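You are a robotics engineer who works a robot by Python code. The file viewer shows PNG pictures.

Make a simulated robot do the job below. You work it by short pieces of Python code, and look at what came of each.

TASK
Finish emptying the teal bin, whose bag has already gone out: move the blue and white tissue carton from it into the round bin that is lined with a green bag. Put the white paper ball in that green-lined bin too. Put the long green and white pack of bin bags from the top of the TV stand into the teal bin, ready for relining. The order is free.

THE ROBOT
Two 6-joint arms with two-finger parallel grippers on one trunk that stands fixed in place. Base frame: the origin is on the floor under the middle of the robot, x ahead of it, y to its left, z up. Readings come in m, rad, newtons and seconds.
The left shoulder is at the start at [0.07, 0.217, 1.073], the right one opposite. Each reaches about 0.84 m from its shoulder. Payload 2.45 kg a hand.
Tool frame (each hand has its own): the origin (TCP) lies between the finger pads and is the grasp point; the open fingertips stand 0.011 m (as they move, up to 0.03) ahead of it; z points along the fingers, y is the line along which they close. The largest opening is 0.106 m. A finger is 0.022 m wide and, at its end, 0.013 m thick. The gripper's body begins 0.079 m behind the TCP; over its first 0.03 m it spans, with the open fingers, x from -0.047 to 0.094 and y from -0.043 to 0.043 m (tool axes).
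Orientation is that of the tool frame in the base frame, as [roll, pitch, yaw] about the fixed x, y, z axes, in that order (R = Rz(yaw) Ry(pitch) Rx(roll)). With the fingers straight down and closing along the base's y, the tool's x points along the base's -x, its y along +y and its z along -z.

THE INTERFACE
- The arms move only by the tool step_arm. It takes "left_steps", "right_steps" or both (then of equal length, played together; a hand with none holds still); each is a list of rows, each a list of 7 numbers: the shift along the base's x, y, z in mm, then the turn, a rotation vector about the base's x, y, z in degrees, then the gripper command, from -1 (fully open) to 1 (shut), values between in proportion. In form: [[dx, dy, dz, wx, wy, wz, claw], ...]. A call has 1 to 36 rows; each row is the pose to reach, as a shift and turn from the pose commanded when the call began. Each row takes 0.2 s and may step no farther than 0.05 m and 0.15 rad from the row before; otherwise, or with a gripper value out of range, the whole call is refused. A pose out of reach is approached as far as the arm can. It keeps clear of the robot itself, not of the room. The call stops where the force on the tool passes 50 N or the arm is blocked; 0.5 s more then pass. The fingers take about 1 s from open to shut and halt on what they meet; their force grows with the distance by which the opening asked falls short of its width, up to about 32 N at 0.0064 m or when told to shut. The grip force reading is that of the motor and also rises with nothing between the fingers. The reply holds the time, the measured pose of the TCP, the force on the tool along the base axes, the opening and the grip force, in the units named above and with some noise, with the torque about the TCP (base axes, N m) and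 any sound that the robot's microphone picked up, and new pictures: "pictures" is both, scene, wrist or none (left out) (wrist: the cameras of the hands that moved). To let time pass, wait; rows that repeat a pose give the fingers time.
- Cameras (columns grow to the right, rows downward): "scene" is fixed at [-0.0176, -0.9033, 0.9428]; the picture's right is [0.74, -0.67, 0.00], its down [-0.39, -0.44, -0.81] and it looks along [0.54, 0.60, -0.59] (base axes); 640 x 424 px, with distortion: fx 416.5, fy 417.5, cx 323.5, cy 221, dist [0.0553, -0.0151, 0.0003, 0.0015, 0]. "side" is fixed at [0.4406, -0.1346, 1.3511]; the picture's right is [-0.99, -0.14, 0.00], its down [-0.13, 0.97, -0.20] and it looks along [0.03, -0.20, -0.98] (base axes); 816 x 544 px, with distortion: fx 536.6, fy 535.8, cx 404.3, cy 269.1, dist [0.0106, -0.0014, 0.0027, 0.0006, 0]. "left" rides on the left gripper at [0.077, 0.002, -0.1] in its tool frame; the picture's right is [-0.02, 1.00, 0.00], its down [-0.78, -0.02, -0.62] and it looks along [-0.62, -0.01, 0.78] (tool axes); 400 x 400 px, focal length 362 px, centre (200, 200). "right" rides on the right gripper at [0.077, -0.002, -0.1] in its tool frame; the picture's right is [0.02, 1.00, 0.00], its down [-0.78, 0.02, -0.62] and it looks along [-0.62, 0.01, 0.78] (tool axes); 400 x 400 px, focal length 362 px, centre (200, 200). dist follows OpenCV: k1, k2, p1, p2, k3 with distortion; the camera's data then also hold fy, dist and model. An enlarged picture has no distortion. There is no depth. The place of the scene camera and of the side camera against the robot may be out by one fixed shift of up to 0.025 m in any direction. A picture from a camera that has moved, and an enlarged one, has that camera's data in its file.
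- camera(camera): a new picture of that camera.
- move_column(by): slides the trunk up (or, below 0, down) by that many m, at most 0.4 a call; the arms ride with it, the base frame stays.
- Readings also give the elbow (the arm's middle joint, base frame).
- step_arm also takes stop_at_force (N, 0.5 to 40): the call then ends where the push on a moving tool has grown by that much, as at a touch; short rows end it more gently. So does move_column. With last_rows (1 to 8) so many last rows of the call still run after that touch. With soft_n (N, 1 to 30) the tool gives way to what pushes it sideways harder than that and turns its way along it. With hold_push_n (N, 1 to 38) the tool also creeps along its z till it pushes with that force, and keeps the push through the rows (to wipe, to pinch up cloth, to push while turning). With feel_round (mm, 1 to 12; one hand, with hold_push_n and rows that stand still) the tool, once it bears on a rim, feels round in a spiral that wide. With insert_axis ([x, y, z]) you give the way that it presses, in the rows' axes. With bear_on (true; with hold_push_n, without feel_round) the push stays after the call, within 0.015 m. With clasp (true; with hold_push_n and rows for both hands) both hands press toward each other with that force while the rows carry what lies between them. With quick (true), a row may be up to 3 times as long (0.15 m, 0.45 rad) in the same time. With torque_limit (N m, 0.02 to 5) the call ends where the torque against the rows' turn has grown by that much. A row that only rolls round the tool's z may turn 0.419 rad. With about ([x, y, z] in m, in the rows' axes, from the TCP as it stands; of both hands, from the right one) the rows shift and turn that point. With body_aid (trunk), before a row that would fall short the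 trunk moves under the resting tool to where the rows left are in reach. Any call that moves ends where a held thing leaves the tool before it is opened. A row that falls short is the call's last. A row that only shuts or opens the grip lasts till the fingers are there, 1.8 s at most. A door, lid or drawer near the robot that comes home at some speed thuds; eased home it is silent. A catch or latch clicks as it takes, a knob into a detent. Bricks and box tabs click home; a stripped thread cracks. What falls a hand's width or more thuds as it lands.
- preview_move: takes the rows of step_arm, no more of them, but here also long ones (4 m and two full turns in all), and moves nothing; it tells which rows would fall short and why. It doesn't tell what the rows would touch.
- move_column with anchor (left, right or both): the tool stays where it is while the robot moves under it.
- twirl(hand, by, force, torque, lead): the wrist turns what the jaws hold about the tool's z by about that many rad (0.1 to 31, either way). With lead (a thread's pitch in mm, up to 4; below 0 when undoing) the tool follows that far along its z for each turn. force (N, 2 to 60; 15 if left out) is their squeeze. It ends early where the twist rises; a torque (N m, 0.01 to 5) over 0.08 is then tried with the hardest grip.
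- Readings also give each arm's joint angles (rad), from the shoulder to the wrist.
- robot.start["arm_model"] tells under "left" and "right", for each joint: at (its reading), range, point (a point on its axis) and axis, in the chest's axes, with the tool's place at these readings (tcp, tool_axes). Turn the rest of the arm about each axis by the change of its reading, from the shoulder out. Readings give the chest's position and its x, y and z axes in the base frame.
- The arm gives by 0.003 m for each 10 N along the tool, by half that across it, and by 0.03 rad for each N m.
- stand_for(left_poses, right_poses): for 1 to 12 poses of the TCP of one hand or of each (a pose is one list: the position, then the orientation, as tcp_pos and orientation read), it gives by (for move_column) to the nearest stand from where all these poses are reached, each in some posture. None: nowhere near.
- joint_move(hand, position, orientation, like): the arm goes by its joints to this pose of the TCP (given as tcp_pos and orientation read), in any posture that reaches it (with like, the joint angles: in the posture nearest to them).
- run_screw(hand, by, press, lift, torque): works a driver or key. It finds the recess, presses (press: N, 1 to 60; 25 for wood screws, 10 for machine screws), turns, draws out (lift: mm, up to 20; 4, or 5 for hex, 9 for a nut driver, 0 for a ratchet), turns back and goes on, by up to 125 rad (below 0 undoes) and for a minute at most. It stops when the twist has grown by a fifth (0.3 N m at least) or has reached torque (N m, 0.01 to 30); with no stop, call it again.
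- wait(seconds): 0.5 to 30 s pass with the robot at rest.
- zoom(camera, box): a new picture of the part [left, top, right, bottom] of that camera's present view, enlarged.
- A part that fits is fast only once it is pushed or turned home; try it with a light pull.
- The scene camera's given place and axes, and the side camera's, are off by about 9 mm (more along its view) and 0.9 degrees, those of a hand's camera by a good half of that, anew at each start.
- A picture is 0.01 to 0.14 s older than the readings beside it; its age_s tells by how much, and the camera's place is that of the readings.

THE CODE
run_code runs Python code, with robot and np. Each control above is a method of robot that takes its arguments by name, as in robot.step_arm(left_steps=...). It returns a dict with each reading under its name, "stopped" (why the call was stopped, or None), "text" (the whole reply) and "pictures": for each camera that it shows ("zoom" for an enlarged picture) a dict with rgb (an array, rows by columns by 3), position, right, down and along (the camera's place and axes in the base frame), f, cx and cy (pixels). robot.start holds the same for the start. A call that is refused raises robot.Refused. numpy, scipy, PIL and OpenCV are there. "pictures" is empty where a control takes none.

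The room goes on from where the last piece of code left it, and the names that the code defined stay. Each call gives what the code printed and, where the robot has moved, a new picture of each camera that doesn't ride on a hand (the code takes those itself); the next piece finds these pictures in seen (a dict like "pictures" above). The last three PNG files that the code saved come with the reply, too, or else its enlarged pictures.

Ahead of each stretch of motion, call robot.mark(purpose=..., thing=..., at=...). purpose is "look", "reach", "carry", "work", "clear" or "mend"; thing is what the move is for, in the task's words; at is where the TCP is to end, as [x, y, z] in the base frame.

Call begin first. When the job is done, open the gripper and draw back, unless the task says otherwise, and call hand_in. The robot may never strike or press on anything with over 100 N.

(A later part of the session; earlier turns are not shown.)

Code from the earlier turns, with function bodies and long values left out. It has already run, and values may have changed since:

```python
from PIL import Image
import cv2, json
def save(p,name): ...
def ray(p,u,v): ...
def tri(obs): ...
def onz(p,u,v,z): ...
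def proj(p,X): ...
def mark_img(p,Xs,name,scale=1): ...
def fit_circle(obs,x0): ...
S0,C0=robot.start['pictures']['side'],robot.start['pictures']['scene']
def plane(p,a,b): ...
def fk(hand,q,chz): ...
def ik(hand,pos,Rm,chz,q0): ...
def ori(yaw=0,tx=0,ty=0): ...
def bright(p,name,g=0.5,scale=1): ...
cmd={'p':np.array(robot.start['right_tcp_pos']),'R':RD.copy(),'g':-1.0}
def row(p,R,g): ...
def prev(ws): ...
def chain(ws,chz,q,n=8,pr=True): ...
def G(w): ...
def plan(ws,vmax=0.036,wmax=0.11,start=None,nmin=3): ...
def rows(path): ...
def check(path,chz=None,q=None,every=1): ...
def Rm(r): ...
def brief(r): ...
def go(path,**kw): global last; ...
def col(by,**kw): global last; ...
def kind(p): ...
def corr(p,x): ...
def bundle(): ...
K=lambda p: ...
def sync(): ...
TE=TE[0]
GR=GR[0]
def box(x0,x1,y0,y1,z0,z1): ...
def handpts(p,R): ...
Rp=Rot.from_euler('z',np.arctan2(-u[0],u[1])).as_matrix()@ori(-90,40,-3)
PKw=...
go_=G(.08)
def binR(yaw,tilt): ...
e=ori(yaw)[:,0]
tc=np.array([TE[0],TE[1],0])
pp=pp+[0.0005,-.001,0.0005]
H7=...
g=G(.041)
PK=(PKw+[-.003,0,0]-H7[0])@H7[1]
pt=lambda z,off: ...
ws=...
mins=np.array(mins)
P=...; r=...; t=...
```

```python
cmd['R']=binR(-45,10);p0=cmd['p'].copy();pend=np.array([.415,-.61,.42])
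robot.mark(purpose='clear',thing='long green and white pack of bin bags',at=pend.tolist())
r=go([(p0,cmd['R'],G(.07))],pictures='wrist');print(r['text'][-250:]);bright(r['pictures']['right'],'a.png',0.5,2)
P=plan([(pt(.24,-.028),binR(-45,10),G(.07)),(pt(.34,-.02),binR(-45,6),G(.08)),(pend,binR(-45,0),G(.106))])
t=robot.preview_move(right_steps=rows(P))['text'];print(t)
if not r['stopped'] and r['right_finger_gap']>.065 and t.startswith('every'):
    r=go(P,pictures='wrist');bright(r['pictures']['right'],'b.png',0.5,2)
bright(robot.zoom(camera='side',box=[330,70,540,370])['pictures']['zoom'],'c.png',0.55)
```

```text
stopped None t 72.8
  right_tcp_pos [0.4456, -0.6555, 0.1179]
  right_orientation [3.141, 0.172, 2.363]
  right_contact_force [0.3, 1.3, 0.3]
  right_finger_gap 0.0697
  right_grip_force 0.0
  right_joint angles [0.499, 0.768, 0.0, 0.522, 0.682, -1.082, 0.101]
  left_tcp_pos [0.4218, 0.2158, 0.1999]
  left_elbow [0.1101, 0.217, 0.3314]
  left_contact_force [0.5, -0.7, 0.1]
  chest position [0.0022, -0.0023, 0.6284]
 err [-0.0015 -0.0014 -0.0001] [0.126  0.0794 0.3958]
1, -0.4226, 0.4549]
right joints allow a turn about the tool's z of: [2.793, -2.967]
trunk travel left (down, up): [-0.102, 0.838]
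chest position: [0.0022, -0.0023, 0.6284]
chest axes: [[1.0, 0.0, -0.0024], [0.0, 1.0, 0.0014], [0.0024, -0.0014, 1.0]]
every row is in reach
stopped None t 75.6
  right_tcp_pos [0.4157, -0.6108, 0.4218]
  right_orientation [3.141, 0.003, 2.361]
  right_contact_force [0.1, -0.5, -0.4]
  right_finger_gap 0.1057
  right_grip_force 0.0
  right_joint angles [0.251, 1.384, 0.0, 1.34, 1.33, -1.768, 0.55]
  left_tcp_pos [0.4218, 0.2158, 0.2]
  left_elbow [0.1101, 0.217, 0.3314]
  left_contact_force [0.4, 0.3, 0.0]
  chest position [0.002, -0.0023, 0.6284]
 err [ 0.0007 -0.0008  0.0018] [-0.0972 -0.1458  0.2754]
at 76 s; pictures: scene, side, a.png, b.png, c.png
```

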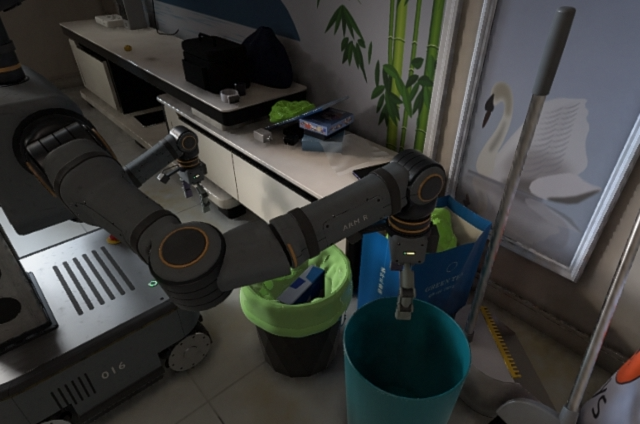

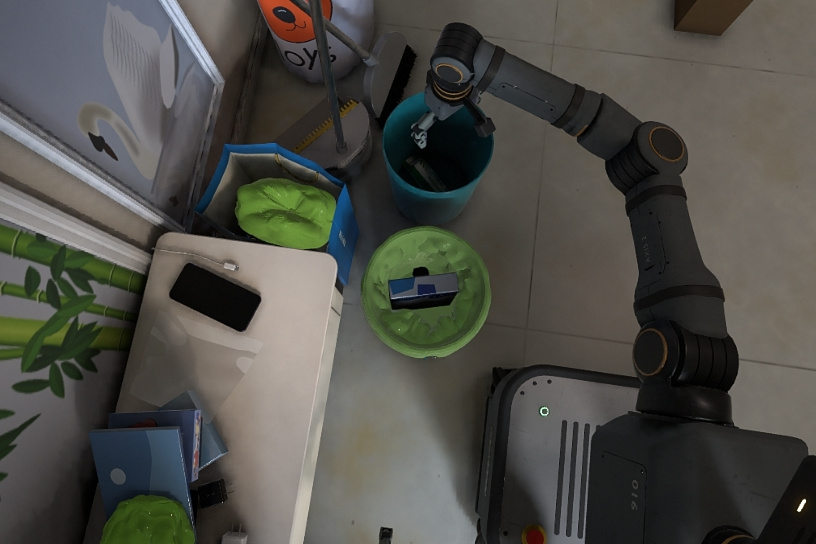

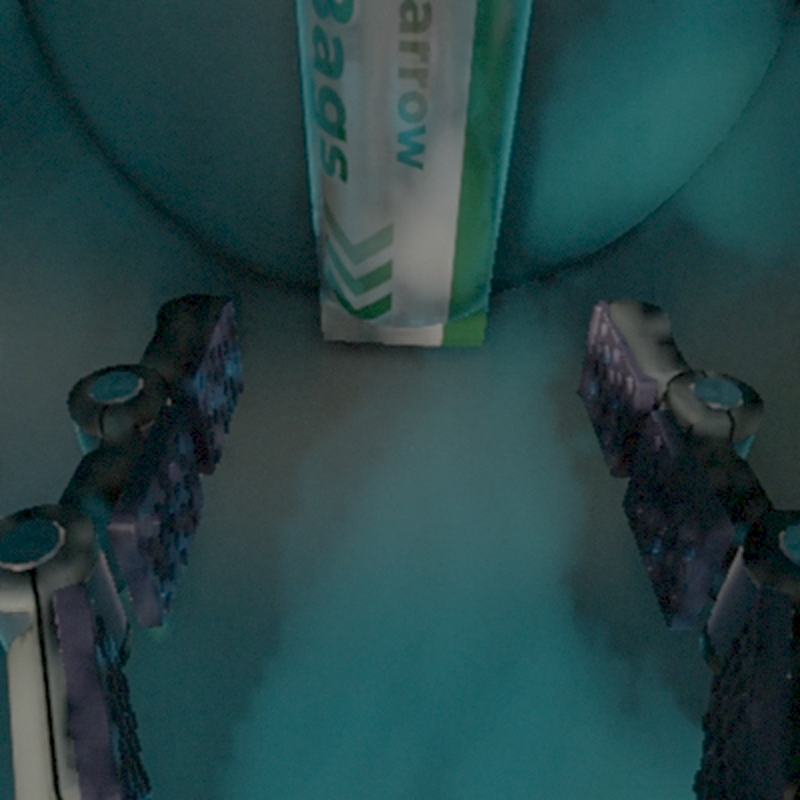

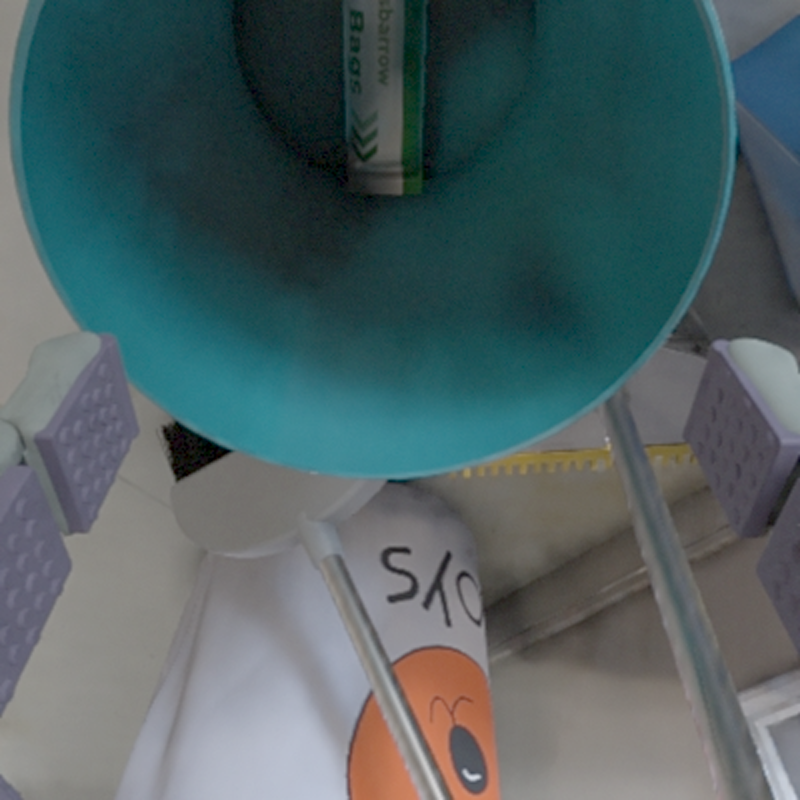

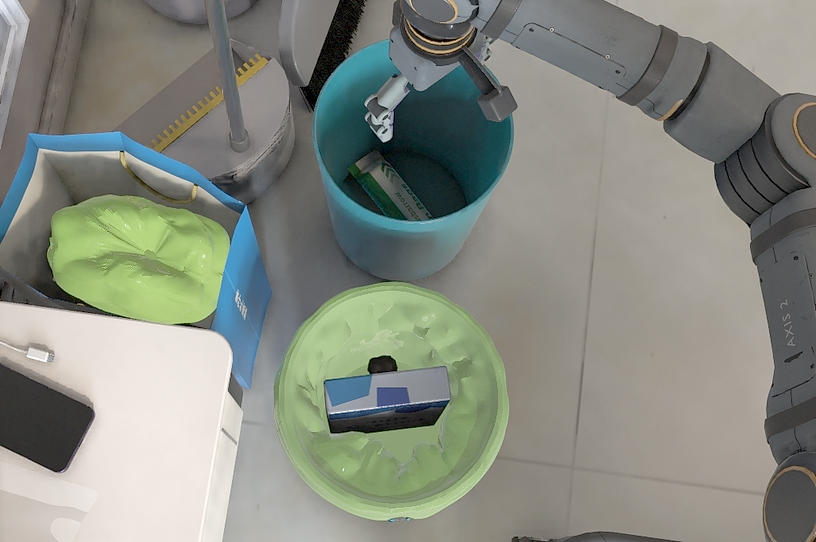

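```python
for n,p0_ in (('side',S0),('scene',C0)):
    p1=robot.camera(camera=n)['pictures'][n]
    a=cv2.cvtColor(p0_['rgb'],cv2.COLOR_RGB2GRAY).astype(float);b=cv2.cvtColor(p1['rgb'],cv2.COLOR_RGB2GRAY).astype(float)
    b*=np.median(a/(b+1e-3))
    Image.fromarray((255*(np.clip(np.dstack([a,b,b]),0,255)/255)**.6).astype(np.uint8)).save('diff_'+n+'.png')
```

```text
at 76 s; pictures: diff_side.png, diff_scene.png
```

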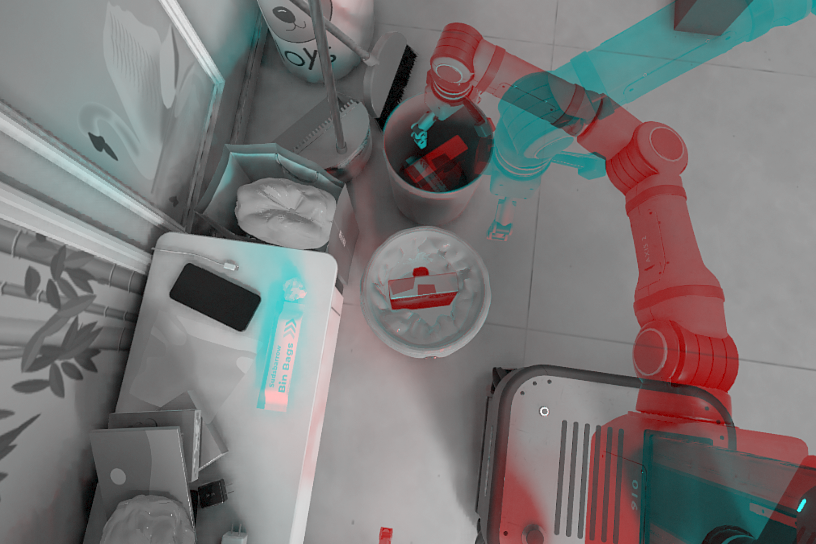

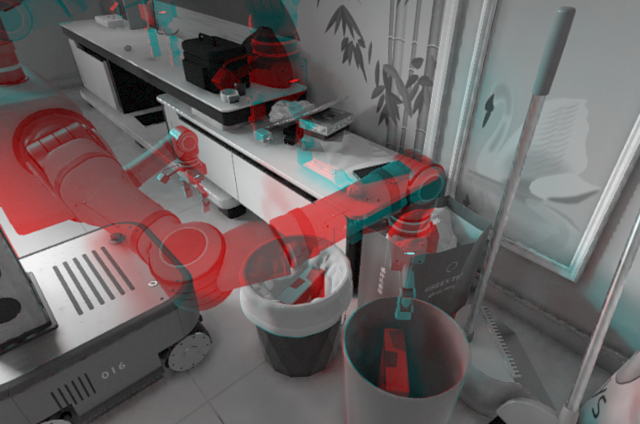

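Request:
hand_in()

```text
Handed in.
```

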